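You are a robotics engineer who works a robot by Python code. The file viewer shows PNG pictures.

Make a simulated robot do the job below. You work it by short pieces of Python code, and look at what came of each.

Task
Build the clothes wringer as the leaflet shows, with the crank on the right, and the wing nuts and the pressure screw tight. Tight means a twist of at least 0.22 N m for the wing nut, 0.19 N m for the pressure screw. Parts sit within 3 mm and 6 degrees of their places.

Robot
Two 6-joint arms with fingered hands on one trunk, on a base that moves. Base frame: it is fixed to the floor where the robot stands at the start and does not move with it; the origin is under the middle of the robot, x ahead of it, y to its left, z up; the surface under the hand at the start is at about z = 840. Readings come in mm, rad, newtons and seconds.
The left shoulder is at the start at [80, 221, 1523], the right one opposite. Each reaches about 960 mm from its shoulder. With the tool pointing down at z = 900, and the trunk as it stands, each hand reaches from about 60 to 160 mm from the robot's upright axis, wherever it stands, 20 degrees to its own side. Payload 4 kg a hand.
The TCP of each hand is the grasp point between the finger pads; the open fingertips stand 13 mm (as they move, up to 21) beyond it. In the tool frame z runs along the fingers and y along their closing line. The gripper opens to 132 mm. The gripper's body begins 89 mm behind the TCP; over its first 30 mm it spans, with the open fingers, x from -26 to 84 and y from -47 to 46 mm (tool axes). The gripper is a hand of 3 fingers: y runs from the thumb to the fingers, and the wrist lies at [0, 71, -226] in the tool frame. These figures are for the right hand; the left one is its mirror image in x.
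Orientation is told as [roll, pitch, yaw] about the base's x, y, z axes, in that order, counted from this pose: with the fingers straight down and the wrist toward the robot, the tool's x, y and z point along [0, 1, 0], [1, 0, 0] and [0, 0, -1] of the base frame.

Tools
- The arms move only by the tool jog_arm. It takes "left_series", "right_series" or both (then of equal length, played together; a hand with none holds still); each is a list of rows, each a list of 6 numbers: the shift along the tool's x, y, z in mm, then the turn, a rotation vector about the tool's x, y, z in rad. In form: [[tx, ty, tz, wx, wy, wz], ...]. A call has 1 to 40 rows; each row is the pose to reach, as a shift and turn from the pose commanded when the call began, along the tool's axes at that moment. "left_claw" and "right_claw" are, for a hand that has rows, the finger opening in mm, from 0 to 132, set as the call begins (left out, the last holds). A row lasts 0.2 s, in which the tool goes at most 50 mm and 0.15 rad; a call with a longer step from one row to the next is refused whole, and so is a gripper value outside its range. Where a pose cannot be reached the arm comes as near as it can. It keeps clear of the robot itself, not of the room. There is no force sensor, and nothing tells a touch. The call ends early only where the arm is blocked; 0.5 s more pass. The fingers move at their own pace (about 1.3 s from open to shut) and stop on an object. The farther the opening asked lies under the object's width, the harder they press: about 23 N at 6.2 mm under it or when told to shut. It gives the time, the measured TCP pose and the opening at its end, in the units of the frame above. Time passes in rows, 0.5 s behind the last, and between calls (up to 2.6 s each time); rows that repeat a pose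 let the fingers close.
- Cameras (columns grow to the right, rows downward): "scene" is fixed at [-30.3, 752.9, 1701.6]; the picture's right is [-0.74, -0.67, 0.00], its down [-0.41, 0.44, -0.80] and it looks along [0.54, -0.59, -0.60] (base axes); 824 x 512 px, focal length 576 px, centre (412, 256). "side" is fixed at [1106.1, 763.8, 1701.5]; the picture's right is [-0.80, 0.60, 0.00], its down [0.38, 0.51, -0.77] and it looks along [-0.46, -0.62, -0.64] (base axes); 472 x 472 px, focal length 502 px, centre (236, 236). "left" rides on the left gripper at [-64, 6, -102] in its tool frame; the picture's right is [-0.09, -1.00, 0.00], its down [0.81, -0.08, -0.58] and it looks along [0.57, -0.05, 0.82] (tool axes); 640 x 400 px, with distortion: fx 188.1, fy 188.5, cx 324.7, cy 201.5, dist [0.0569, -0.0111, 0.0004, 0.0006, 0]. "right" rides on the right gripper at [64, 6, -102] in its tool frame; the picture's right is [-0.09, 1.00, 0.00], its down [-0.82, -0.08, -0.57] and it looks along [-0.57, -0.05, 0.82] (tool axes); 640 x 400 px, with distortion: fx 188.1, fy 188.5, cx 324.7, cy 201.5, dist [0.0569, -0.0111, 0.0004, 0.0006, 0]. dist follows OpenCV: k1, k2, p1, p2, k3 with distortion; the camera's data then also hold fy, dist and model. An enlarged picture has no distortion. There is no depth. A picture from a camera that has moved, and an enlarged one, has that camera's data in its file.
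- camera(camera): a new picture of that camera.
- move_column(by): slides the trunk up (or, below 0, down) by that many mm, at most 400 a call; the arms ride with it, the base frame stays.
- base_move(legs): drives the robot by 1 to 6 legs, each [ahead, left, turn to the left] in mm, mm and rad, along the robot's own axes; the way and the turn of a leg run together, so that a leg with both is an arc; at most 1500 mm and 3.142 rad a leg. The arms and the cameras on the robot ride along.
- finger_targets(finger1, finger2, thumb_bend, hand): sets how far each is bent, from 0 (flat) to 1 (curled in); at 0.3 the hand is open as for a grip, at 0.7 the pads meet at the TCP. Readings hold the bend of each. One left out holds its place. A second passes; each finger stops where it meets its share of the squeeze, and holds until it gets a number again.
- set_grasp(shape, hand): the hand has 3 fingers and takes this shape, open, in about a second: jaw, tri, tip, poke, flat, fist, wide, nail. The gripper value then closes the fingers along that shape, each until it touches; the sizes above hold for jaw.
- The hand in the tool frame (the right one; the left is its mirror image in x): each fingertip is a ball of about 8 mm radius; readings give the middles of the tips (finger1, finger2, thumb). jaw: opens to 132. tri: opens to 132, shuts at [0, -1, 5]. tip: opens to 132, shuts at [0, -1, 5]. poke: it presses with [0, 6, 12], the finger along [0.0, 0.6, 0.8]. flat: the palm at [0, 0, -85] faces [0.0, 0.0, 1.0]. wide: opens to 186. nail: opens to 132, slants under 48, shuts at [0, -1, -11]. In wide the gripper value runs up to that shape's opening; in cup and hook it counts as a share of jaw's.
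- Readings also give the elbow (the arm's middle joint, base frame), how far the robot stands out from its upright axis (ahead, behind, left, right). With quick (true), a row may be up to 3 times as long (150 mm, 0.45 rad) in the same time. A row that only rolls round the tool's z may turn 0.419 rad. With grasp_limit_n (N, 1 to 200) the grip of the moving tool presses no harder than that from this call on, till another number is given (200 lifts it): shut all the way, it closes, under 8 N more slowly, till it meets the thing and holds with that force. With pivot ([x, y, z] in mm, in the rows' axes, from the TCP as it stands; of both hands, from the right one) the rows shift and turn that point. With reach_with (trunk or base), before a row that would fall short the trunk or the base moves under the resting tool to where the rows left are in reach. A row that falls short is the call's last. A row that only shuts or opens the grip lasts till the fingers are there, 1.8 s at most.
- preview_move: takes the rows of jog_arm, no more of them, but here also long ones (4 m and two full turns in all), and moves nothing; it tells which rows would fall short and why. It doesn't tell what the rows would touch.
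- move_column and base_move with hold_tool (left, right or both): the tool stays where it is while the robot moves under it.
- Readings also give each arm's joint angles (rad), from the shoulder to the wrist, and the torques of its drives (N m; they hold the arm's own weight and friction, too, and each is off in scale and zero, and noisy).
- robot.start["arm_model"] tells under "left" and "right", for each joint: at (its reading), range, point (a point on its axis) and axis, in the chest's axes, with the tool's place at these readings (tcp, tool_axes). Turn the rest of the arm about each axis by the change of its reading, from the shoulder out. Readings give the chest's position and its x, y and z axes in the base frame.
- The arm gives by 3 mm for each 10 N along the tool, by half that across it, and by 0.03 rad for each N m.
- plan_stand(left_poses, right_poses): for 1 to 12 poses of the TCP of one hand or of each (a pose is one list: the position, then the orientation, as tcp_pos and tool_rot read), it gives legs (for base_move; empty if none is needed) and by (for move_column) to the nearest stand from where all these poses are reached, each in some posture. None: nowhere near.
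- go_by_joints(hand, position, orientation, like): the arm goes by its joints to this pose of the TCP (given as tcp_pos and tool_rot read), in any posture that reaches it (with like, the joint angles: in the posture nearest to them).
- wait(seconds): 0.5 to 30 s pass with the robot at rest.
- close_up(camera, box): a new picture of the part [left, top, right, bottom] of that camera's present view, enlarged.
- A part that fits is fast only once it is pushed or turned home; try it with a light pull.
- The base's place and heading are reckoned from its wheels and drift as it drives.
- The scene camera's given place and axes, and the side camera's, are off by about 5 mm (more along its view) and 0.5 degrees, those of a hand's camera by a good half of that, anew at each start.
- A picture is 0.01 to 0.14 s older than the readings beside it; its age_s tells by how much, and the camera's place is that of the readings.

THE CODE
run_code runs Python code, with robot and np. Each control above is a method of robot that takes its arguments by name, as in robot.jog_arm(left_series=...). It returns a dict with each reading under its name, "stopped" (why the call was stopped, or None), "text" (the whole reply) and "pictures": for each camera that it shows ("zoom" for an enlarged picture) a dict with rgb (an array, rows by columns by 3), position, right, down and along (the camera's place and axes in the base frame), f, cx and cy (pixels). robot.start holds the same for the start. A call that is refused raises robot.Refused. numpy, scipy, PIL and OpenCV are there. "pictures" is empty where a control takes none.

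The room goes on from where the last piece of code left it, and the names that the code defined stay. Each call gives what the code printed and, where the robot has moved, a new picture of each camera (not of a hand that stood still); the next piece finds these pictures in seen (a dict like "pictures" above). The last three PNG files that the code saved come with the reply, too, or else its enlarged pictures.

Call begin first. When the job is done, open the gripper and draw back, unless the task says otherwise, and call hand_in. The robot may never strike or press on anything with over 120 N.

Request:
begin()

```text
The code runs in /workdir/runs/start0.
clock: 0.0
left_tcp_pos: [546.2, 695.2, 1180.2]
left_tool_rot: [-0.003, 0.001, -0.001]
left_width: 131.7
left_shape: jaw
left_bend: [0.3, 0.3, 0.3]
left_fingertips: [[-12.0, 73.8, 5.0], [10.8, 73.7, 5.2], [0.0, -75.8, 4.8]]
left_joint angles: [0.726, 1.332, 0.0, 0.166, -0.489, -2.007, -0.819]
left_joint torques: [-1.05, 26.31, -1.78, 7.89, 0.08, -0.31, 0.01]
left_elbow: [359.4, 470.7, 1469.5]
right_tcp_pos: [659.8, -172.2, 985.0]
right_tool_rot: [-0.003, 0.002, -0.001]
right_width: 131.9
right_shape: jaw
right_bend: [0.3, 0.3, 0.3]
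right_fingertips: [[12.1, 73.6, 4.6], [-11.9, 73.6, 5.4], [0.1, -75.0, 3.9]]
right_joint angles: [-0.073, 0.941, 0.0, 0.387, 0.052, -2.021, 0.079]
right_joint torques: [0.14, 23.31, -0.7, 6.83, 0.41, -0.71, 0.14]
right_elbow: [405.9, -195.6, 1332.1]
trunk travel left (down, up): [-776.0, 64.0]
robot x, y, heading: [-1.3, -0.7, 0.002]
stands out: [788.0, 290.0, 752.0, 295.0]
chest position: [5.7, 2.5, 1523.4]
chest axes: [[1.0, 0.0, -0.0038], [0.0, 1.0, -0.0016], [0.0038, 0.0016, 1.0]]
at 0 s; pictures: scene, right, left, side
```

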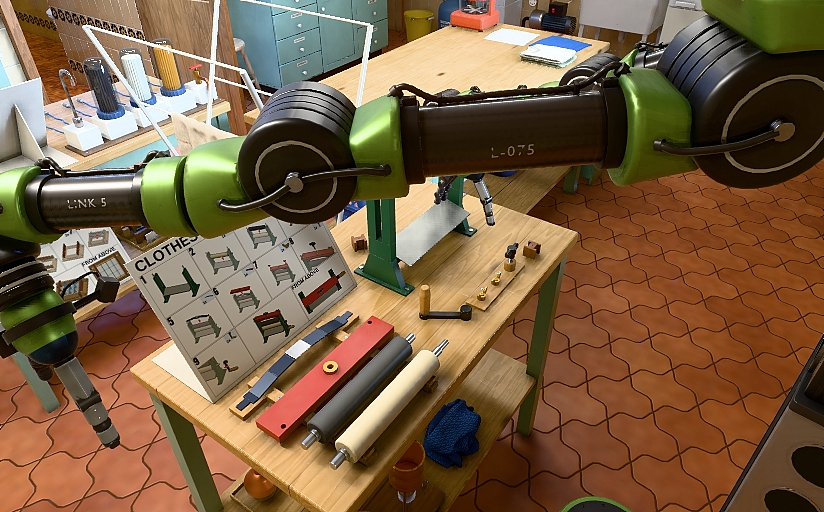

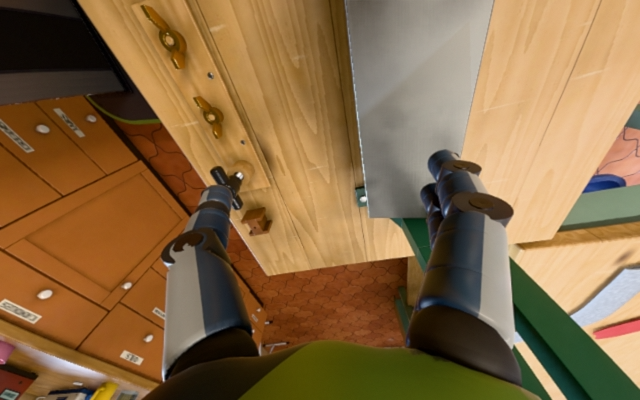

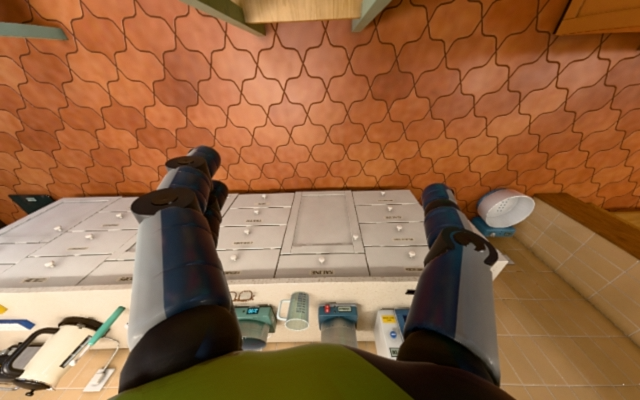

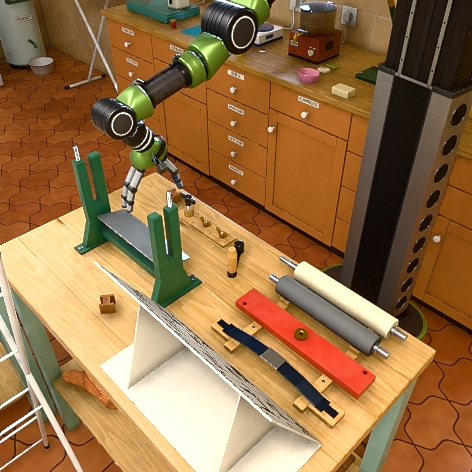

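```python
import json
print(robot.start.keys())
for k,v in robot.start.items():
    if k not in('pictures','text'): print(k, v)
for c,p in robot.start['pictures'].items():
    print(c,{k:v for k,v in p.items() if k!='rgb'})
r=robot.close_up(camera='scene',box=[120,220,370,410])
print(r['text'])
```

```text
dict_keys(['stopped', 'text', 'clock', 'left_tcp_pos', 'left_tool_rot', 'left_width', 'left_shape', 'left_bend', 'left_fingertips', 'left_joint angles', 'left_joint torques', 'left_elbow', 'right_tcp_pos', 'right_tool_rot', 'right_width', 'right_shape', 'right_bend', 'right_fingertips', 'right_joint angles', 'right_joint torques', 'right_elbow', 'trunk travel left (down, up)', 'robot x, y, heading', 'stands out', 'chest position', 'chest axes', 'pictures', 'arm_model'])
stopped None
clock 0.0
left_tcp_pos [546.2, 695.2, 1180.2]
left_tool_rot [-0.003, 0.001, -0.001]
left_width 131.7
left_shape jaw
left_bend [0.3, 0.3, 0.3]
left_fingertips [[-12.0, 73.8, 5.0], [10.8, 73.7, 5.2], [0.0, -75.8, 4.8]]
left_joint angles [0.726, 1.332, 0.0, 0.166, -0.489, -2.007, -0.819]
left_joint torques [-1.05, 26.31, -1.78, 7.89, 0.08, -0.31, 0.01]
left_elbow [359.4, 470.7, 1469.5]
right_tcp_pos [659.8, -172.2, 985.0]
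right_tool_rot [-0.003, 0.002, -0.001]
right_width 131.9
right_shape jaw
right_bend [0.3, 0.3, 0.3]
right_fingertips [[12.1, 73.6, 4.6], [-11.9, 73.6, 5.4], [0.1, -75.0, 3.9]]
right_joint angles [-0.073, 0.941, 0.0, 0.387, 0.052, -2.021, 0.079]
right_joint torques [0.14, 23.31, -0.7, 6.83, 0.41, -0.71, 0.14]
right_elbow [405.9, -195.6, 1332.1]
trunk travel left (down, up) [-776.0, 64.0]
robot x, y, heading [-1.3, -0.7, 0.002]
stands out [788.0, 290.0, 752.0, 295.0]
chest position [5.7, 2.5, 1523.4]
chest axes [[1.0, 0.0, -0.0038], [0.0, 1.0, -0.0016], [0.0038, 0.0016, 1.0]]
arm_model {'left': {'at': [0.72623, 1.33134, 0.0, 0.16616, -0.48869, -2.00643, -0.81873], 'range': [[-1.8675, 1.8675], [-1.15192, 2.16421], [0.0, 0.0], [0.03491, 2.56563], [-2.86234, 2.86234], [-2.00713, 2.00713], [-3.00197, 3.00197]], 'point': [[73.8, 218.3, 104.4], [74.2, 218.5, 0.8], [156.0, 291.1, -25.5], [353.5, 466.4, -49.9], [433.2, 537.1, -95.3], [606.7, 691.1, -111.5], [562.1, 691.2, -165.3]], 'axis': [[-0.0038, -0.0016, 1.0], [0.664, -0.7477, 0.0014], [0.0, 0.0, 0.0], [0.664, -0.7477, 0.0014], [-0.746, -0.6623, 0.0694], [0.5623, -0.6823, -0.4671], [0.6382, -0.0011, 0.7699]], 'slides': [False, False, False, False, False, False, False], 'tcp': [537.4, 691.5, -337.5], 'tool_axes': [[-0.0001, 1.0, 0.0016], [1.0, 0.0001, 0.006], [0.006, 0.0016, -1.0]]}, 'right': {'at': [-0.07313, 0.94056, 0.0, 0.38659, 0.05253, -2.02127, 0.07871], 'range': [[-1.8675, 1.8675], [-1.15192, 2.16421], [0.0, 0.0], [0.03491, 2.56563], [-2.86234, 2.86234], [-2.00713, 2.00713], [-3.00197, 3.00197]], 'point': [[73.8, -223.4, 103.7], [74.2, -223.2, 0.1], [165.1, -216.4, -65.9], [399.4, -199.1, -189.0], [496.4, -191.9, -251.8], [721.7, -175.3, -307.0], [677.1, -175.2, -360.9]], 'axis': [[0.0038, 0.0016, -1.0], [0.0731, -0.9973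, -0.0013], [0.0, 0.0, 0.0], [0.0731, -0.9973, -0.0013], [0.9688, 0.0713, -0.2374], [0.0606, -0.9968, -0.0522], [-0.6382, 0.0015, -0.7698]], 'slides': [False, False, False, False, False, False, False], 'tcp': [652.4, -174.9, -533.1], 'tool_axes': [[-0.0001, 1.0, 0.0021], [1.0, 0.0001, 0.0059], [0.0059, 0.0021, -1.0]]}}
scene {'position': array([ -30.3,  752.9, 1701.6]), 'right': array([-0.7382, -0.6745,  0.    ]), 'down': array([-0.4055,  0.4438, -0.7991]), 'along': array([ 0.539 , -0.5899, -0.6012]), 'f': 576.1, 'cx': 412.0, 'cy': 256.0, 'age_s': 0.074}
right {'position': array([ 666.1, -106.8, 1085.9]), 'right': array([ 9.957e-01, -9.220e-02, -6.000e-04]), 'down': array([-0.075 , -0.8135,  0.5768]), 'along': array([-0.0536, -0.5743, -0.8169]), 'f': 188.1, 'cx': 324.7, 'cy': 201.5, 'fy': 188.5, 'dist': array([ 0.0569, -0.0111,  0.0004,  0.0006,  0.    ]), 'model': 'radial', 'age_s': 0.053}
left {'position': array([ 552.4,  630.5, 1281.9]), 'right': array([-9.957e-01, -9.310e-02,  2.000e-04]), 'down': array([-0.0761,  0.8148,  0.5747]), 'along': array([-0.0538,  0.5722, -0.8184]), 'f': 188.1, 'cx': 324.7, 'cy': 201.5, 'fy': 188.5, 'dist': array([ 0.0569, -0.0111,  0.0004,  0.0006,  0.    ]), 'model': 'radial', 'age_s': 0.045}
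side {'position': array([1106.1,  763.8, 1701.5]), 'right': array([-0.8025,  0.5966,  0.    ]), 'down': array([ 0.3821,  0.514 , -0.768 ]), 'along': array([-0.4582, -0.6164, -0.6404]), 'f': 501.8, 'cx': 236.0, 'cy': 236.0, 'age_s': 0.103}
2.69 times; it has an f, cx and cy of its own
at 0 s; pictures: 002_zoom.png
```

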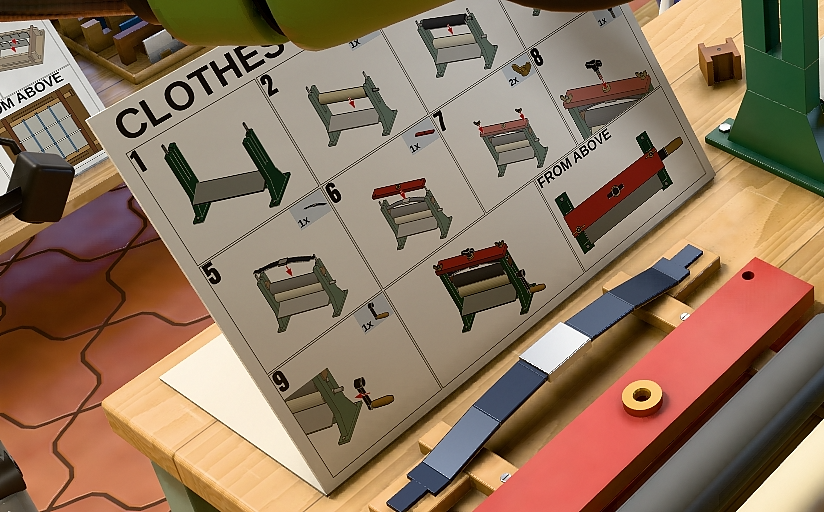

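```python
import numpy as np, cv2
from PIL import Image, ImageDraw
from scipy.spatial.transform import Rotation as Rot
np.set_printoptions(precision=3,suppress=True,linewidth=160)
R0=np.array([[0,1,0],[1,0,0],[0,0,-1.]]).T
def rpy2R(rpy): return Rot.from_euler('xyz',rpy).as_matrix()@R0
def R2rpy(R): return Rot.from_matrix(R@R0.T).as_euler('xyz')
def ray(p,u,v):
    if 'dist' in p and p.get('dist') is not None and np.any(np.array(p['dist'])!=0):
        K=np.array([[p['f'],0,p['cx']],[0,p['fy'],p['cy']],[0,0,1.]])
        x,y=cv2.undistortPointsIter(np.array([[[u,v]]],float),K,np.array(p['dist'],float),None,None,(3,100,1e-9))[0,0]
    else:
        x=(u-p['cx'])/p['f']; y=(v-p['cy'])/p.get('fy',p['f'])
    d=np.array(p['along'])+x*np.array(p['right'])+y*np.array(p['down'])
    return np.array(p['position'],float),d/np.linalg.norm(d)
def onz(p,u,v,z):
    o,d=ray(p,u,v); return o+d*(z-o[2])/d[2]
def onplane(p,u,v,ax,val):
    o,d=ray(p,u,v); return o+d*(val-o[ax])/d[ax]
def proj(p,P):
    P=np.atleast_2d(np.array(P,float))-np.array(p['position'])
    M=np.array([p['right'],p['down'],p['along']],float)
    c=P@np.linalg.inv(M)
    x=c[:,0]/c[:,2]; y=c[:,1]/c[:,2]
    if 'dist' in p and p.get('dist') is not None:
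        k1,k2,p1,p2,k3=p['dist']; r2=x*x+y*y; g=1+k1*r2+k2*r2*r2+k3*r2**3
        x,y=x*g+2*p1*x*y+p2*(r2+2*x*x), y*g+p1*(r2+2*y*y)+2*p2*x*y
    return np.stack([x*p['f']+p['cx'],y*p.get('fy',p['f'])+p['cy']],1)
def tri(*obs):
    A=np.zeros((3,3));b=np.zeros(3);rs=[]
    for p,u,v in obs:
        o,d=ray(p,u,v);M=np.eye(3)-np.outer(d,d);A+=M;b+=M@o;rs.append((o,M))
    X=np.linalg.solve(A,b)
    return X,[round(float(np.linalg.norm(M@(X-o))),1) for o,M in rs]
S0=robot.start['pictures']
sc,sd=S0['scene'],S0['side']
print('bar boss',tri((sc,330,367),(sd,301,333)))
print('crank handle top',tri((sc,425,288),(sd,232,249)))
print('block1',tri((sc,359,241),(sd,108,302)))
print('table corner',tri((sc,578,234),(sd,152,174)))
for n,(u,v) in dict(leafL=(213,402),leafR=(357,286),tabA=(128,372),tabB=(578,234)).items(): print(n,onz(sc,u,v,840))
for n,(u,v) in dict(tabC=(435,349),tabD=(0,245)).items(): print(n,onz(sd,u,v,840))
print('leaf top left',tri((sc,125,264),(sd,320,445)))
for b in ([60,130,260,330],[200,230,420,450]):
    r=robot.close_up(camera='side',box=b)
r=robot.close_up(camera='scene',box=[400,215,560,335])
```

```text
bar boss (array([592.511, 302.377, 871.181]), [1.3, 1.3])
crank handle top (array([580.299,  42.197, 914.417]), [2.2, 2.2])
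block1 (array([873.586, -37.405, 852.664]), [1.0, 1.0])
table corner (array([ 503.545, -500.396,  813.012]), [3.4, 3.4])
leafL [710.712 490.856 840.   ]
leafR [758.313  79.51  840.   ]
tabA [898.183 562.931 840.   ]
tabB [ 485.704 -456.727  840.   ]
tabC [374.82  484.109 840.   ]
tabD [1008.745 -405.323  840.   ]
leaf top left (array([ 832.073,  544.85 , 1106.916]), [30.3, 30.3])
at 0 s; pictures: 003_zoom.png, 004_zoom.png, 005_zoom.png
```

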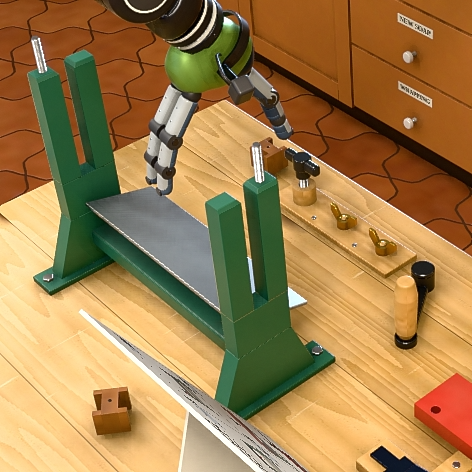

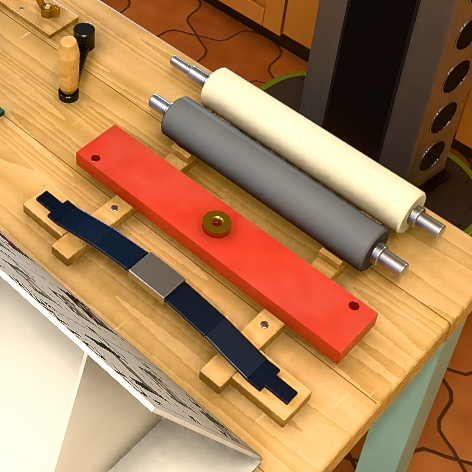

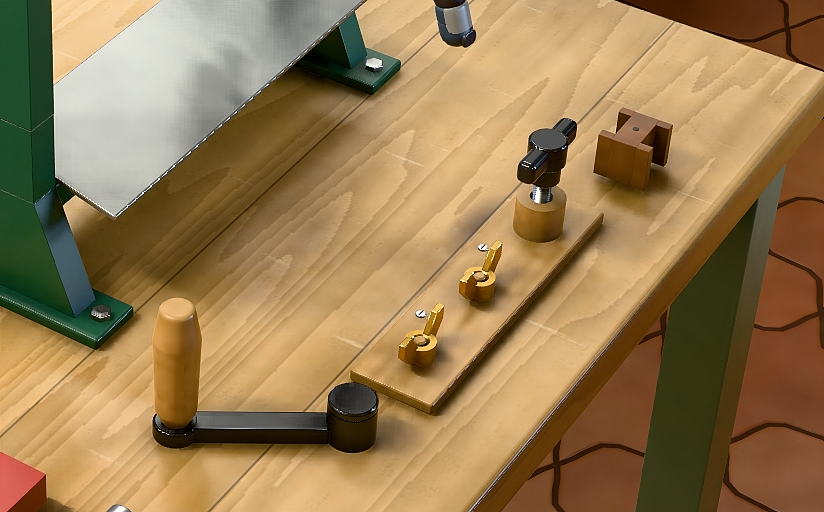

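```python
ST={'r':robot.start}
CMD={}
def meas(h,r=None):
    r=r or ST['r']; return np.array(r[h+'_tcp_pos'],float), rpy2R(r[h+'_tool_rot'])
def sync(h): CMD[h]=meas(h)
sync('left');sync('right')
def upd(r):
    if 'left_tcp_pos' in r: ST['r']=r
    return r
def rows_for(h,wps,step=30,astep=0.12,start=None):
    p0,Ra=start or CMD[h]; rows=[];poses=[]; p,R=p0,Ra
    for q,Q in wps:
        q=np.array(q,float); Q=R if Q is None else Q
        rv=Rot.from_matrix(R.T@Q).as_rotvec()
        n=max(1,int(np.ceil(max(np.linalg.norm(q-p)/step,np.linalg.norm(rv)/astep)-1e-6)))
        for i in range(1,n+1):
            poses.append((p+(q-p)*i/n,R@Rot.from_rotvec(rv*i/n).as_matrix()))
        p,R=q,Q
    return poses
def torows(start,poses):
    p0,Ra=start
    return [[float(x) for x in list(Ra.T@(p-p0))+list(Rot.from_matrix(Ra.T@R).as_rotvec())] for p,R in poses]
def err(h):
    p,R=meas(h); return p-CMD[h][0], Rot.from_matrix(R@CMD[h][1].T).as_rotvec()
def show(h):
    r=ST['r']; e,a=err(h)
    print(h,'pos',np.array(r[h+'_tcp_pos']),'rot',np.array(r[h+'_tool_rot']),'w',r[h+'_width'],'err',e.round(1),a.round(3),'q',np.array(r[h+'_joint angles'])[[0,1,3,4,5,6]].round(2),'t',r['clock'])
def play(h,poses,claw=None,quiet=False,**kw):
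    for i in range(0,len(poses),40):
        ch=poses[i:i+40]
        a={h+'_series':torows(CMD[h],ch)}
        if claw is not None and i==0: a[h+'_claw']=float(claw)
        r=upd(robot.jog_arm(**a,**kw)); CMD[h]=ch[-1]
        if r['stopped']:
            print('STOPPED',r['stopped']); show(h); print(r['text'][-600:]); sync(h); return r
    if not quiet: show(h)
    return r
def go(h,p=None,R=None,claw=None,step=30,astep=0.12,hold=0,via=(),quiet=False,**kw):
    p=CMD[h][0] if p is None else p
    poses=rows_for(h,list(via)+[(p,R)],step,astep); poses+= [poses[-1]]*hold
    return play(h,poses,claw,quiet,**kw)
def rel(h,d,**kw): return go(h,CMD[h][0]+np.array(d,float),**kw)
def prev(h,p,R=None,via=()):
    poses=rows_for(h,list(via)+[(p,R)],60,0.2)
    r=robot.preview_move(**{h+'_series':torows(CMD[h],poses)}); print(r['text']); return r
AM=robot.start['arm_model']; JI=[0,1,3,4,5,6]
def chest(r=None):
    r=r or ST['r']; return np.array(r['chest position'],float),np.array(r['chest axes'],float).T
def fk(h,q,ch=None,full=False):
    m=AM[h]; R=np.eye(3);t=np.zeros(3);pts=[];axs=[]
    for k,j in enumerate(JI):
        a=np.array(m['axis'][j]);a=a/np.linalg.norm(a);p=np.array(m['point'][j])
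        pts.append(R@p+t);axs.append(R@a)
        Rj=Rot.from_rotvec(a*(q[k]-m['at'][j])).as_matrix()
        t=R@(p-Rj@p)+t;R=R@Rj
    c,C=ch or chest()
    P=C@(R@np.array(m['tcp'])+t)+c; Q=C@R@np.array(m['tool_axes']).T
    if full: return P,Q,np.array(pts)@C.T+c,np.array(axs)@C.T
    return P,Q
def qnow(h): return np.array(ST['r'][h+'_joint angles'])[JI]
LIM={h:np.array(AM[h]['range'])[JI] for h in AM}
def ik(h,p,R,q0=None,ch=None,clip=True,it=60):
    q=(qnow(h) if q0 is None else np.array(q0,float)).copy()
    for _ in range(it):
        P,Q,pts,axs=fk(h,q,ch,True)
        e=np.r_[p-P,200*Rot.from_matrix(R@Q.T).as_rotvec()]
        if np.linalg.norm(e)<0.05: break
        J=np.array([np.r_[np.cross(a,P-o),200*a] for a,o in zip(axs,pts)]).T
        dq=np.linalg.solve(J.T@J+25*np.eye(6),J.T@e); dq*=min(1,0.4/np.abs(dq).max())
        q=q+dq
        if clip: q=np.clip(q,LIM[h][:,0],LIM[h][:,1])
    return q,np.linalg.norm(e)
for h in AM: print(fk(h,qnow(h))[0],meas(h)[0])
for h,P in (('left',[520,300,900]),('left',[520,300,1100]),('right',[720,-330,1130]),('right',[720,-10,1130]),('right',[520,-150,870])):
    print(h,P)
    for yaw in np.radians(np.arange(-180,181,30)):
        q,e=ik(h,np.array(P,float),rpy2R([0,0,yaw]),clip=False); print('  ',round(np.degrees(yaw)),q.round(2),round(e,1))
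```

```text
[ 541.925  693.411 1183.182] [ 546.2  695.2 1180.2]
[ 656.526 -173.447  988.437] [ 659.8 -172.2  985. ]
left [520, 300, 900]
   -180 [ 0.21  1.33 -1.2  -3.39 -0.58  0.05] 0.0
   -150 [ 0.11  1.33 -1.19 -2.65 -0.58 -0.1 ] 0.0
   -120 [ 0.04  1.32 -1.12 -1.9  -0.61 -0.3 ] 0.0
   -90 [ 0.02  1.31 -1.   -1.24 -0.75 -0.47] 0.0
   -60 [ 0.04  1.28 -0.86 -0.77 -0.96 -0.46] 0.0
   -30 [ 0.09  1.25 -0.74 -0.42 -1.15 -0.31] 0.0
   0 [ 0.15  1.23 -0.67 -0.1  -1.26 -0.09] 0.0
   30 [ 0.22  1.24 -0.68  0.2  -1.24  0.16] 0.0
   60 [ 0.29  1.26 -0.77  0.52 -1.09  0.37] 0.0
   90 [ 0.33  1.29 -0.9   0.9  -0.89  0.48] 0.0
   120 [ 0.33  1.31 -1.04  1.43 -0.69  0.43] 0.0
   150 [ 0.29  1.32 -1.15  2.14 -0.59  0.23] 0.0
   180 [ 0.21  1.33 -1.2  -3.39 -0.58  0.05] 0.0
left [520, 300, 1100]
   -180 [ 0.21  1.86 -1.67 -3.42 -0.51  0.08] 0.0
   -150 [ 0.11  1.86 -1.66 -2.59 -0.51 -0.17] 0.0
   -120 [ 0.04  1.86 -1.58 -1.8  -0.59 -0.42] 0.0
   -90 [ 0.02  1.84 -1.47 -1.18 -0.77 -0.55] 0.0
   -60 [ 0.04  1.81 -1.34 -0.75 -0.99 -0.5 ] 0.0
   -30 [ 0.09  1.78 -1.24 -0.41 -1.18 -0.33] 0.0
   0 [ 0.15  1.76 -1.18 -0.1  -1.27 -0.09] 0.0
   30 [ 0.22  1.77 -1.19  0.2  -1.26  0.17] 0.0
   60 [ 0.29  1.79 -1.27  0.51 -1.12  0.39] 0.0
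   90 [ 0.33  1.82 -1.38  0.87 -0.92  0.53] 0.0
   120 [ 0.33  1.84 -1.51  1.35 -0.7   0.53] 0.0
   150 [ 0.29  1.86 -1.61  2.04 -0.55  0.35] 0.0
   180 [ 0.21  1.86 -1.67 -3.42 -0.51  0.08] 0.0
right [720, -330, 1130]
   -180 [ 0.19  0.64  1.37  0.13 -1.32  2.96] 0.0
   -150 [ 0.24  0.69  1.28  0.47 -1.44  2.44] 0.0
   -120 [ 0.27  0.78  1.1   0.68 -1.66  1.96] 0.0
   -90 [ 0.27  0.92  0.84  0.71 -1.89  1.49] 0.0
   -60 [ 0.25  1.13  0.43  0.54 -2.03  0.93] 0.0
   -30 [ 0.2   1.16  0.39  0.24 -2.2   0.39] 18.3
   0 [ 0.15  1.17  0.35 -0.12 -2.21 -0.19] 22.5
   30 [ 0.11  1.17  0.36 -0.44 -2.07 -0.73] 3.6
   60 [ 0.07  0.98  0.72 -0.68 -1.96 -1.3 ] 0.0
   90 [ 0.06  0.83  1.02 -0.71 -1.75 -1.8 ] 0.0
   120 [ 0.08  0.72  1.23 -0.56 -1.51 -2.27] 0.0
   150 [ 0.13  0.65  1.35 -0.26 -1.35 -2.77] 0.0
   180 [ 0.19  0.64  1.37  0.13 -1.32  2.96] 0.0
right [720, -10, 1130]
   -180 [-0.35  0.72  1.23 -0.23 -1.29  3.48] 0.0
   -150 [-0.29  0.71  1.24  0.15 -1.27  2.92] 0.0
   -120 [-0.24  0.77  1.14  0.49 -1.4   2.38] 0.0
   -90 [-0.22  0.88  0.92  0.68 -1.61  1.88] 0.0
   -60 [-0.22  1.08  0.53  0.68 -1.8   1.36] 0.0
   -30 [-0.25  1.39 -0.09  0.46 -1.8   0.74] 21.7
   0 [-0.29  1.08  0.56  0.22 -2.29  0.37] 37.1
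   30 [-0.34  1.11  0.49 -0.14 -2.28 -0.23] 40.6
   60 [-0.38  1.06  0.59 -0.47 -2.15 -0.81] 24.0
   90 [-0.41  1.31  0.06 -0.63 -1.67 -1.12] 0.0
   120 [-0.42  0.91  0.86 -0.7  -1.66 -1.78] 0.0
   150 [-0.4   0.79  1.1  -0.54 -1.44 -2.27] 0.0
   180 [-0.35  0.72  1.23 -0.23 -1.29  3.48] 0.0
right [520, -150, 870]
   -180 [-0.19 -0.    1.53 -0.16 -0.84  3.4 ] 0.0
   -150 [-0.09  0.01  1.52  0.35 -0.9   2.58] 0.0
   -120 [-0.02  0.07  1.44  0.63 -1.19  1.97] 0.0
   -90 [ 0.    0.17  1.32  0.7  -1.51  1.52] 0.0
   -60 [-0.02  0.28  1.17  0.61 -1.79  1.1 ] 0.0
   -30 [-0.07  0.37  1.04  0.4  -1.99  0.65] 0.0
   0 [-0.14  0.42  0.97  0.1  -2.08  0.15] 0.0
   30 [-0.21  0.4   0.99 -0.23 -2.05 -0.35] 0.0
   60 [-0.27  0.34  1.09 -0.5  -1.92 -0.83] 0.0
   90 [-0.31  0.24  1.23 -0.66 -1.69 -1.27] 0.0
   120 [-0.31  0.13  1.37 -0.69 -1.38 -1.69] 0.0
   150 [-0.27  0.04  1.48 -0.55 -1.06 -2.18] 0.0
   180 [-0.19 -0.    1.53 -0.16 -0.84  3.4 ] 0.0
at 0 s; pictures: none, as the robot has not moved
```

```python
def chk(h,wps,step=30,astep=0.12,ch=None,verbose=True):
    q=qnow(h);worst=0;m=9
    for p,R in rows_for(h,wps,step,astep):
        q,e=ik(h,p,R,q,ch);worst=max(worst,e)
        m=min(m,(q-LIM[h][:,0]).min(),(LIM[h][:,1]-q).min())
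    if verbose: print('chk',h,'worst',round(worst,1),'margin',round(m,2),'q',q.round(2))
    return worst,m,q
wp=[([520,560,1150],rpy2R([0,-0.3,-0.6])),([500,300,1100],rpy2R([0,0,-np.pi/2]))]
chk('left',wp)
prev('left',*wp[1],via=wp[:1])
```

```text
chk left worst 576.2 margin 0.0 q [ 0.09  0.36  1.83 -0.77 -1.98  3.  ]
left hand would fall short: row 1, 2, 3, 4, 5, 6, 7, 8, 9, 10 (row 1: joint 3 at its end (1 is at the shoulder); short by 33.0 mm and 0.157 rad; another posture of the arm reaches the last pose; with reach_with the robot looks for a place from which the rows are in reach)
left fingertips at the last pose, as now bent (base frame): [[485.0, 223.0, 1095.0], [509.0, 223.0, 1095.0], [497.0, 372.0, 1096.0]]
at 0 s; pictures: scene, side
```

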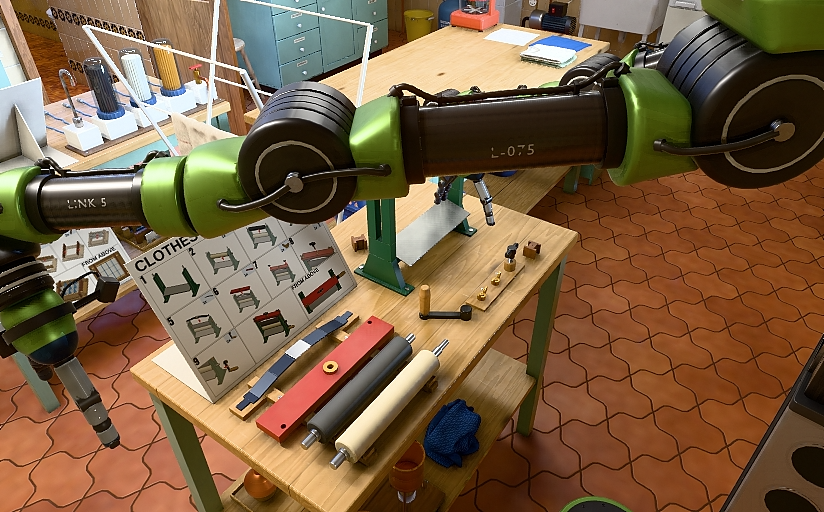

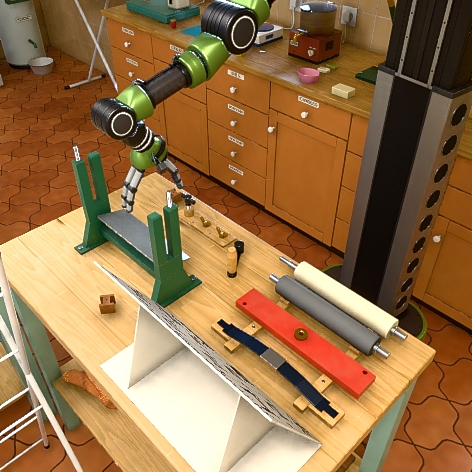

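```python
def iks(h,p,R,ch=None,n=24,seed=0):
    rng=np.random.default_rng(seed);out=[]
    for i in range(n):
        q0=np.array([0,0.5,1.3,rng.uniform(-2.5,2.5),rng.uniform(-1.9,1.9),rng.uniform(-3,3)])
        q,e=ik(h,np.array(p,float),R,q0,ch)
        if e<0.5 and not any(np.abs(q-o).max()<0.05 for o in out): out.append(q)
    return out
for q in iks('left',[500,300,1100],rpy2R([0,0,-np.pi/2])): print(q.round(2))
for q in iks('left',[500,300,1100],rpy2R([0,0,np.pi/2])): print(q.round(2))
qt=min(iks('left',[500,300,1100],rpy2R([0,0,-np.pi/2])),key=lambda q:np.abs(q-qnow('left')).sum())
for s in np.linspace(0,1,9):
    P,Q=fk('left',qnow('left')*(1-s)+qt*s); print(P.round(0),R2rpy(Q).round(2))
```

```text
[ 0.02  0.21  1.96 -0.79 -2.   -2.  ]
[0.02 0.21 1.95 2.36 2.   1.15]
[ 542.  693. 1183.] [ 0. -0. -0.]
[ 585.  652. 1158.] [-0.01 -0.04 -0.2 ]
[ 614.  602. 1136.] [-0.01 -0.06 -0.41]
[ 629.  546. 1117.] [-0.   -0.07 -0.61]
[ 629.  489. 1103.] [ 0.   -0.08 -0.81]
[ 615.  433. 1093.] [ 0.01 -0.07 -1.01]
[ 588.  381. 1090.] [ 0.01 -0.05 -1.2 ]
[ 549.  336. 1092.] [ 0.01 -0.03 -1.39]
[ 500.  300. 1100.] [ 0.   -0.   -1.57]
at 0 s; pictures: none, as the robot has not moved
```

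```python
def q7(q): return [float(q[0]),float(q[1]),0.0]+[float(x) for x in q[2:]]
def gj(h,p,R,like=None):
    a=dict(hand=h,position=[float(x) for x in p],orientation=[float(x) for x in R2rpy(R)])
    if like is not None: a['like']=q7(like)
    r=upd(robot.go_by_joints(**a)); CMD[h]=(np.array(p,float),R)
    if r['stopped']: print('STOPPED',r['stopped']); sync(h)
    show(h); return r
Rt=rpy2R([0,-0.35,0])  # placeholder
Rt=Rot.from_rotvec([0,-0.45,0]).as_matrix()@rpy2R([0,0,-np.pi/2])
qs=iks('left',[560,300,1110],Rt); print(qs)
qt=min(qs,key=lambda q:np.abs(q-qnow('left')).sum())
r=gj('left',[560,300,1110],Rt,qt); print(r['text'])
```

```text
[array([ 0.022,  0.104,  2.056, -0.692, -1.666, -1.675]), array([0.022, 0.104, 2.056, 2.449, 1.665, 1.467])]
left pos [ 560.1  299.2 1110.4] rot [ 0.446  0.    -1.57 ] w 131.7 err [ 0.1 -0.8  0.4] [-0.     0.004  0.001] q [ 0.02  0.1   2.07 -0.7  -1.68 -1.68] t 4.3
clock: 4.3
left_tcp_pos: [560.1, 299.2, 1110.4]
left_tool_rot: [0.446, 0.0, -1.57]
left_width: 131.7
left_shape: jaw
left_bend: [0.3, 0.3, 0.3]
left_fingertips: [[-12.0, 73.8, 5.0], [10.8, 73.7, 5.2], [0.0, -75.8, 4.8]]
left_joint angles: [0.021, 0.101, 0.0, 2.072, -0.696, -1.677, -1.681]
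left_joint torques: [-1.77, 11.5, -2.05, 8.51, -0.05, 0.38, 0.02]
left_elbow: [154.3, 222.2, 1153.7]
right_tcp_pos: [658.7, -172.4, 987.1]
right_tool_rot: [-0.003, 0.004, -0.001]
right_width: 131.9
right_shape: jaw
right_bend: [0.3, 0.3, 0.3]
right_fingertips: [[12.1, 73.6, 4.6], [-11.9, 73.6, 5.4], [0.1, -75.0, 3.9]]
right_joint angles: [-0.073, 0.946, 0.0, 0.377, 0.052, -2.021, 0.08]
right_joint torques: [0.04, 22.41, -1.06, 5.96, 0.26, -0.65, 0.15]
right_elbow: [409.1, -194.7, 1335.4]
trunk travel left (down, up): [-776.0, 64.0]
robot x, y, heading: [-1.3, -0.7, 0.002]
stands out: [788.0, 290.0, 387.0, 297.0]
chest position: [5.2, 1.2, 1522.0]
chest axes: [[1.0, 0.0, -0.0031], [0.0, 1.0, -0.0002], [0.0031, 0.0002, 1.0]]
at 4 s; pictures: scene, left, side
```

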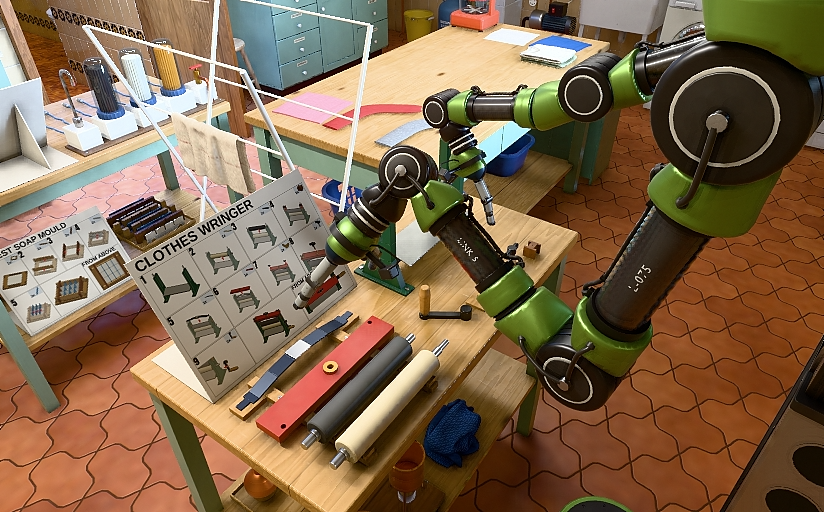

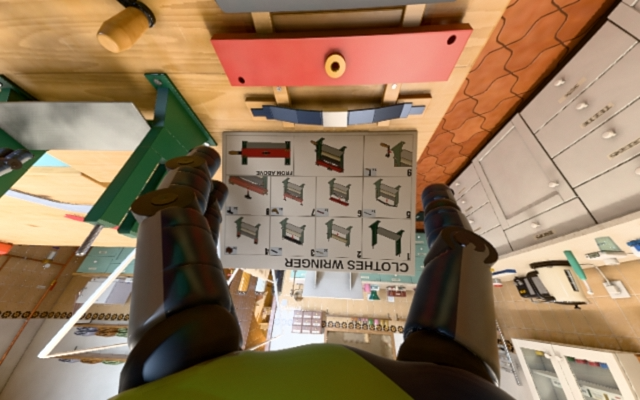

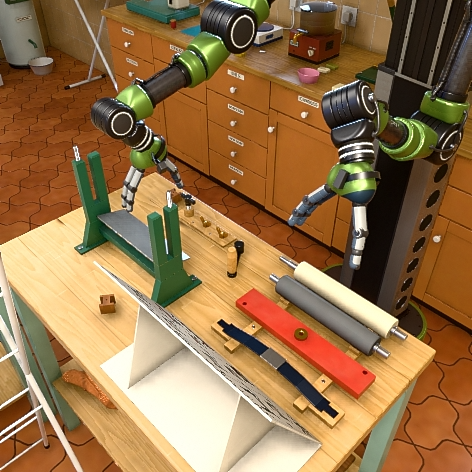

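```python
def zoom(cam,box):
    r=robot.close_up(camera=cam,box=[int(b) for b in box]); return r['pictures']['zoom']
def save(img,name,rot=0,scale=1):
    im=Image.fromarray(np.asarray(img).astype(np.uint8))
    if scale!=1: im=im.resize((int(im.width*scale),int(im.height*scale)),Image.LANCZOS)
    if rot: im=im.rotate(rot,expand=True)
    im.save(name)
z=zoom('left',[315,170,421,275]); save(z['rgb'],'a.png',180,2); print(z['rgb'].shape)
z=zoom('left',[218,170,324,275]); save(z['rgb'],'b.png',180,2)
z=zoom('left',[218,125,422,185]); save(z['rgb'],'c.png',180,2)
```

```text
(397, 640, 3)
at 4 s; pictures: a.png, b.png, c.png
```

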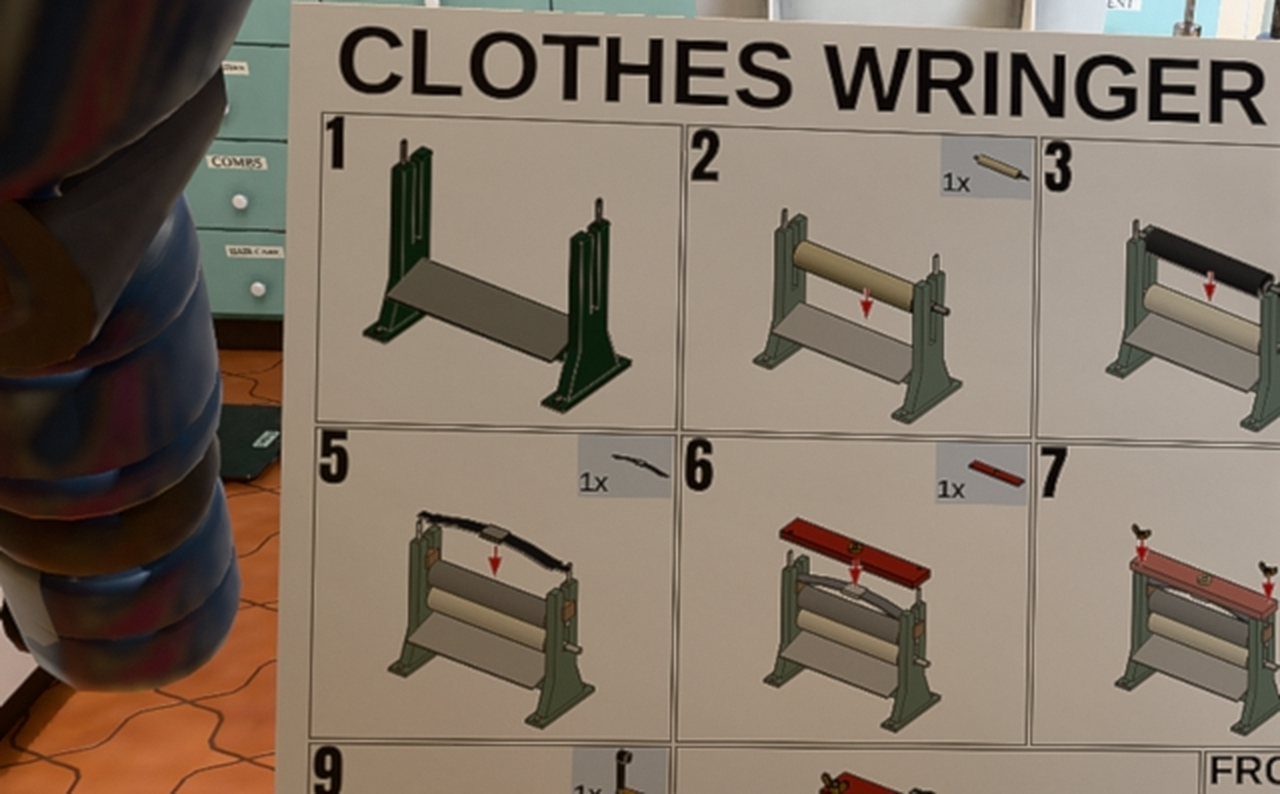

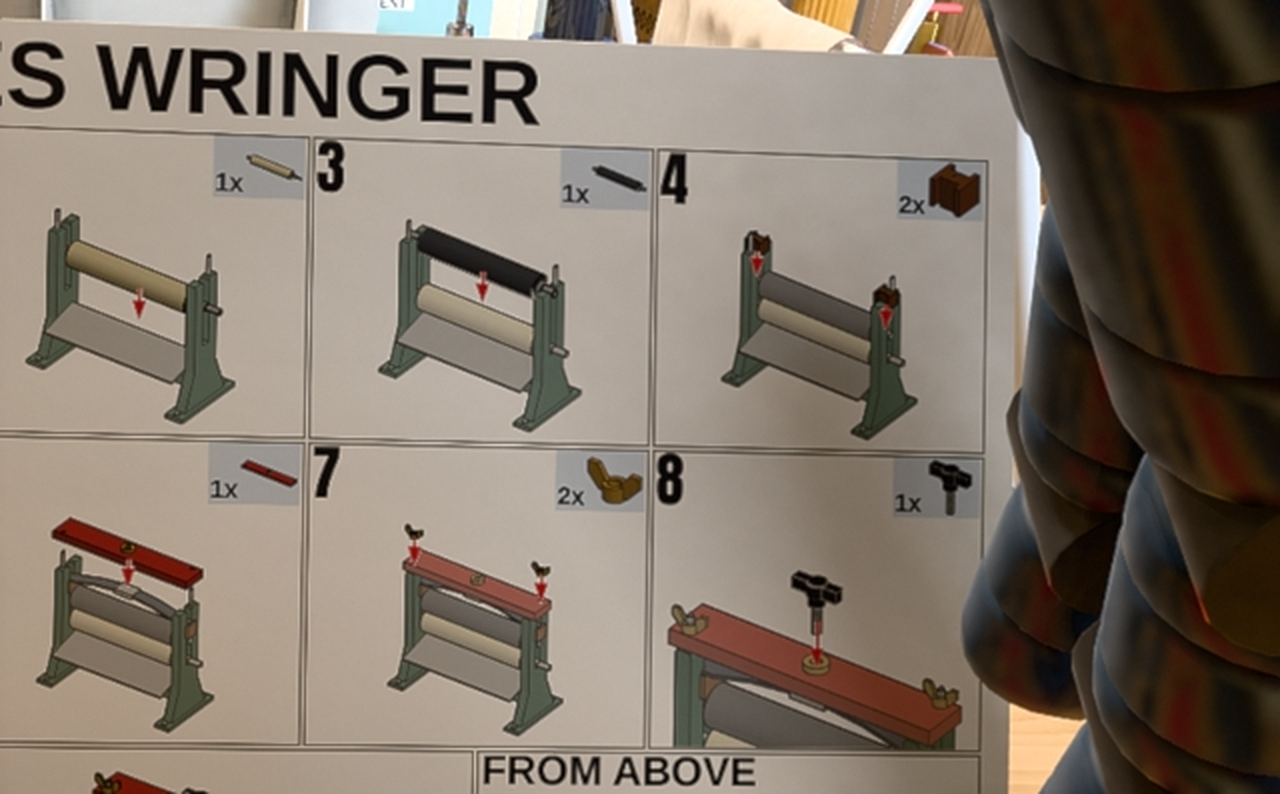

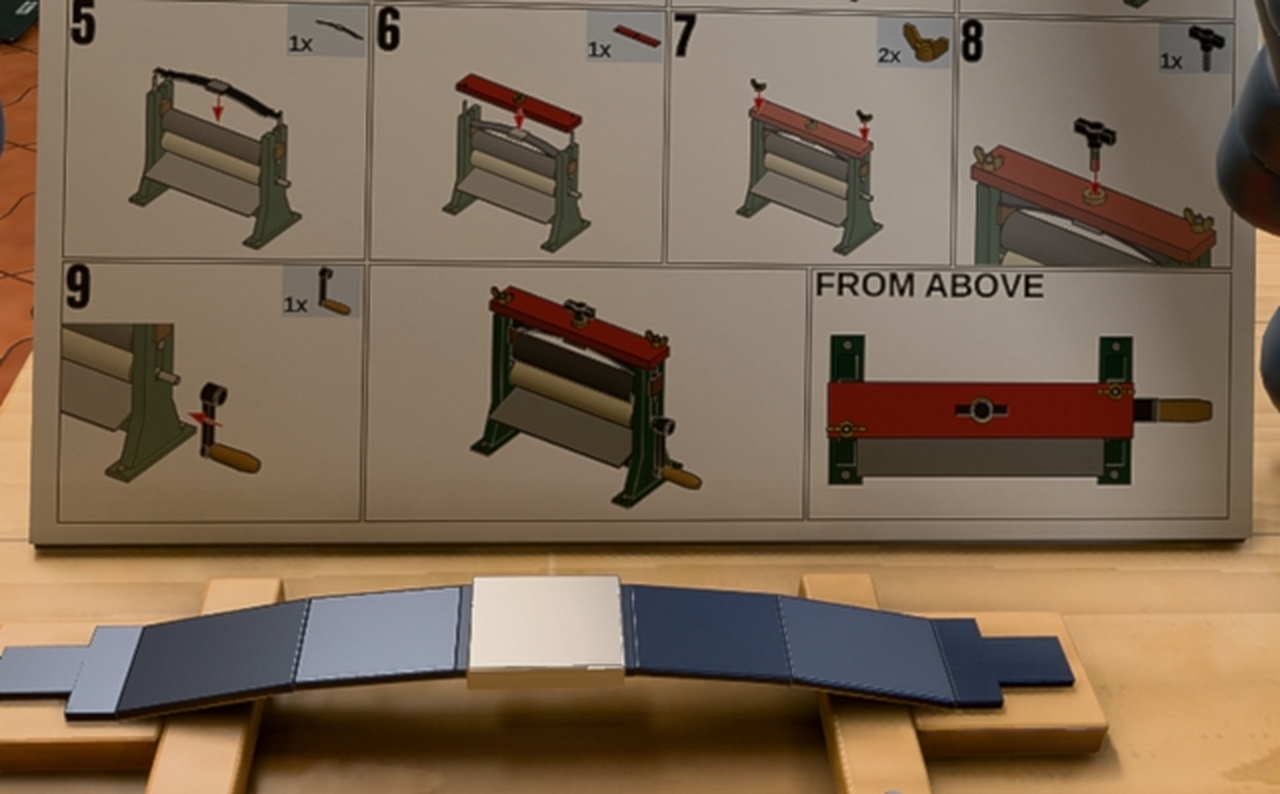

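```python
z=zoom('left',[220,215,270,255]); save(z['rgb'],'a.png',180,2)
z=zoom('left',[305,130,420,180]); save(z['rgb'],'b.png',180,2)
z=zoom('scene',[395,320,465,375]); save(z['rgb'],'c.png',0,1.3)
```

```text
at 4 s; pictures: a.png, b.png, c.png
```

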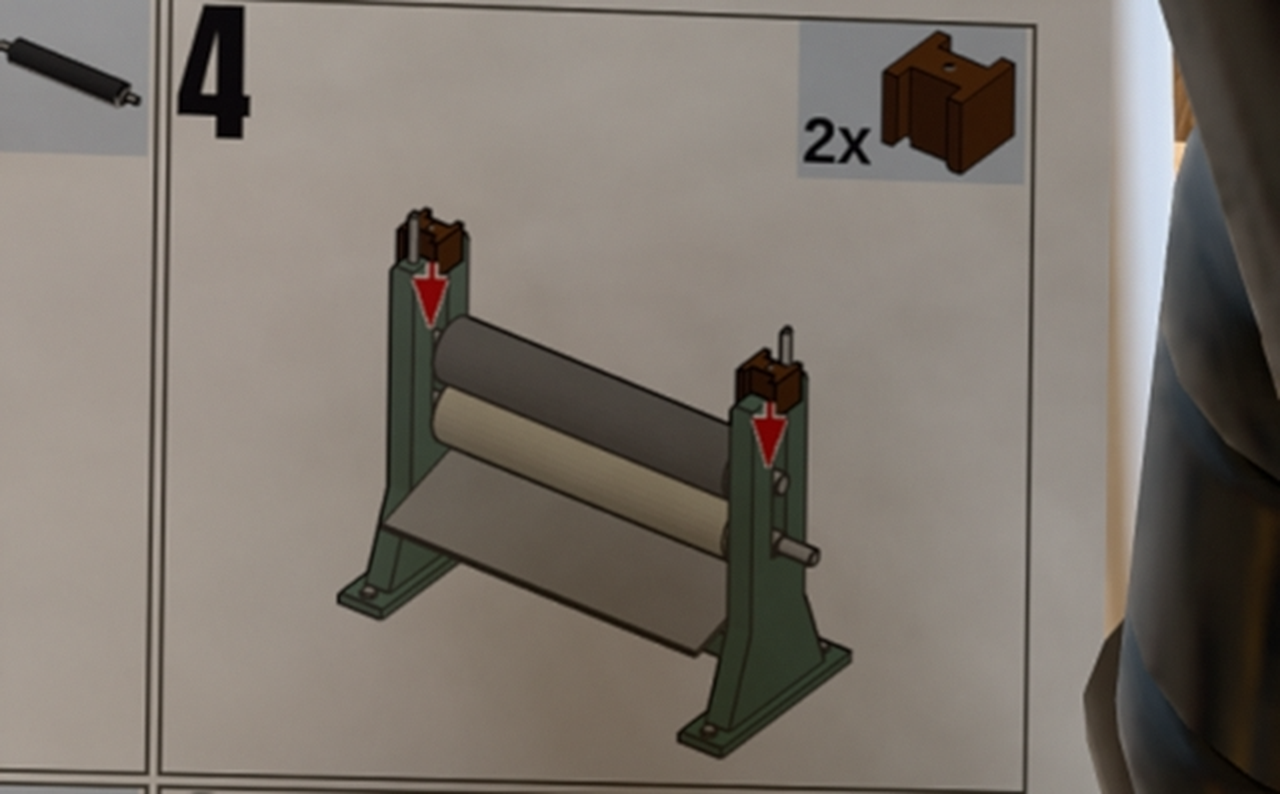

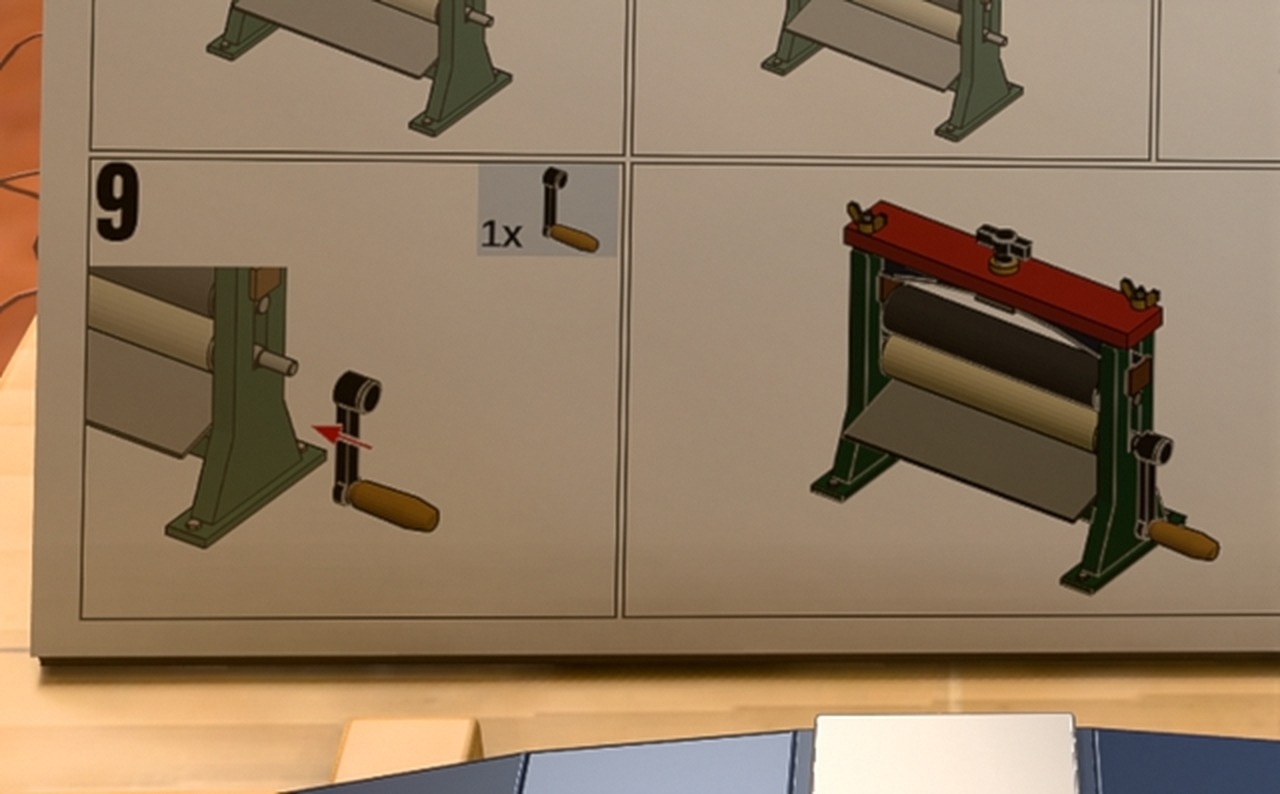

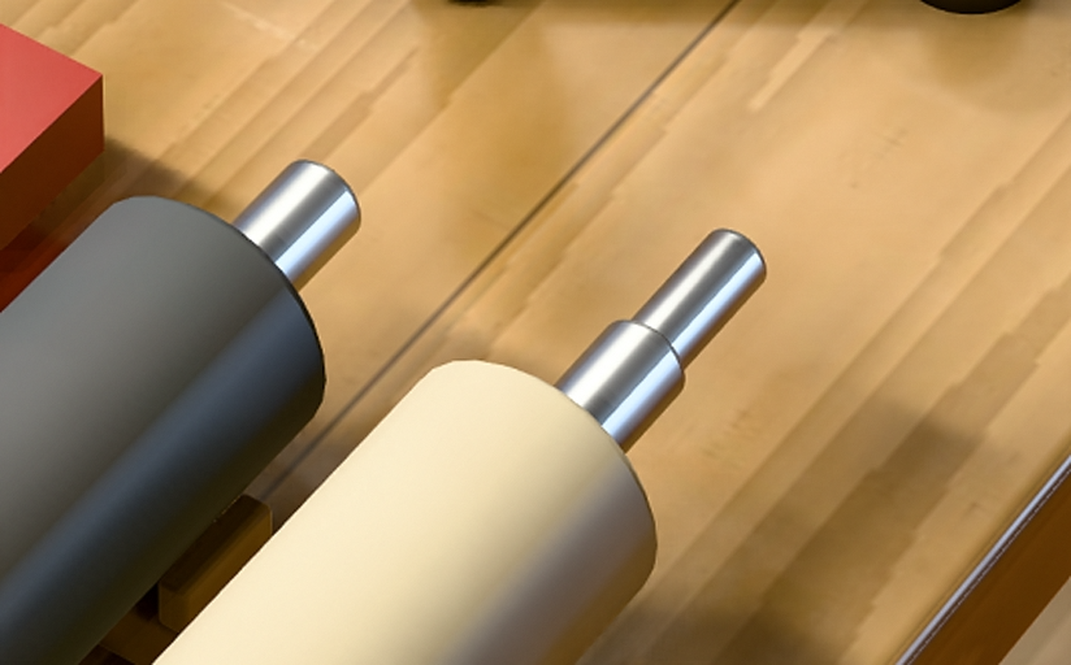

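```python
import time
t=time.time(); z=zoom('right',[330,150,430,230]); print(time.time()-t); print({k:v for k,v in z.items() if k!='rgb'})
print({k:v for k,v in seen['left'].items() if k!='rgb'})
L1=seen['left']
print('stud L top',tri((sd,169,192),(L1,77,254)))
print('foot L front bolt',tri((sd,194,278),(sc,407,285),(L1,158,80)))
print('foot R front bolt',tri((sc,472,229),(S0['right'],363,198)))
print('foot R back bolt',onz(sd,80,247,850))
for zz in (1080,1100,1120): print(onz(sd,75,147,zz))
print('cream ends',tri((sc,446,342),(sd,280,258)),tri((sc,334,464),(sd,405,338)))
print('dark ends',tri((sc,412,336),(sd,271,277)),tri((sc,306,444),(sd,387,356)))
print('screw',tri((sc,512,248),(sd,188,196)))
print('nut1',tri((sc,496,282),(sd,206,224)),'nut2',tri((sc,482,296),(sd,222,235)))
print('block2',tri((sc,532,246),(S0['right'],256,219)))
```

```text
2.709282398223877
{'position': array([ 666.3, -108.6, 1086.3]), 'right': array([ 0.996, -0.092, -0.004]), 'down': array([-0.073, -0.814,  0.576]), 'along': array([-0.056, -0.574, -0.817]), 'f': 938.2, 'cx': 48.5, 'cy': 255.1, 'age_s': 0.042}
{'position': array([ 458.3,  293. , 1173. ]), 'right': array([-0.087,  0.995, -0.039]), 'down': array([0.486, 0.077, 0.87 ]), 'along': array([ 0.869,  0.057, -0.491]), 'f': 188.1, 'cx': 324.7, 'cy': 201.5, 'fy': 188.5, 'dist': array([ 0.057, -0.011,  0.   ,  0.001,  0.   ]), 'model': 'radial', 'age_s': 0.034}
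stud L top (array([ 719.286,   18.104, 1123.392]), [1.3, 1.3])
foot L front bolt (array([670.71 ,   9.304, 845.413]), [2.1, 5.2, 7.1])
foot R front bolt (array([ 708.907, -285.864,  836.622]), [4.9, 4.9])
foot R back bolt [ 846.541 -260.49   850.   ]
[ 775.136 -344.354 1080.   ]
[ 785.786 -308.693 1100.   ]
[ 796.437 -273.033 1120.   ]
cream ends (array([474.155,  97.271, 867.597]), [2.7, 2.7]) (array([428.433, 438.871, 872.523]), [1.2, 1.2])
dark ends (array([534.536, 133.999, 868.799]), [0.9, 0.9]) (array([492.297, 445.352, 870.609]), [1.8, 1.8])
screw (array([ 537.354, -220.83 ,  899.591]), [2.9, 2.9])
nut1 (array([ 527.709, -151.117,  842.177]), [2.0, 2.0]) nut2 (array([520.402, -86.084, 843.67 ]), [1.1, 1.1])
block2 (array([ 534.152, -301.592,  854.43 ]), [6.6, 6.6])
at 4 s; pictures: 016_zoom.png
```

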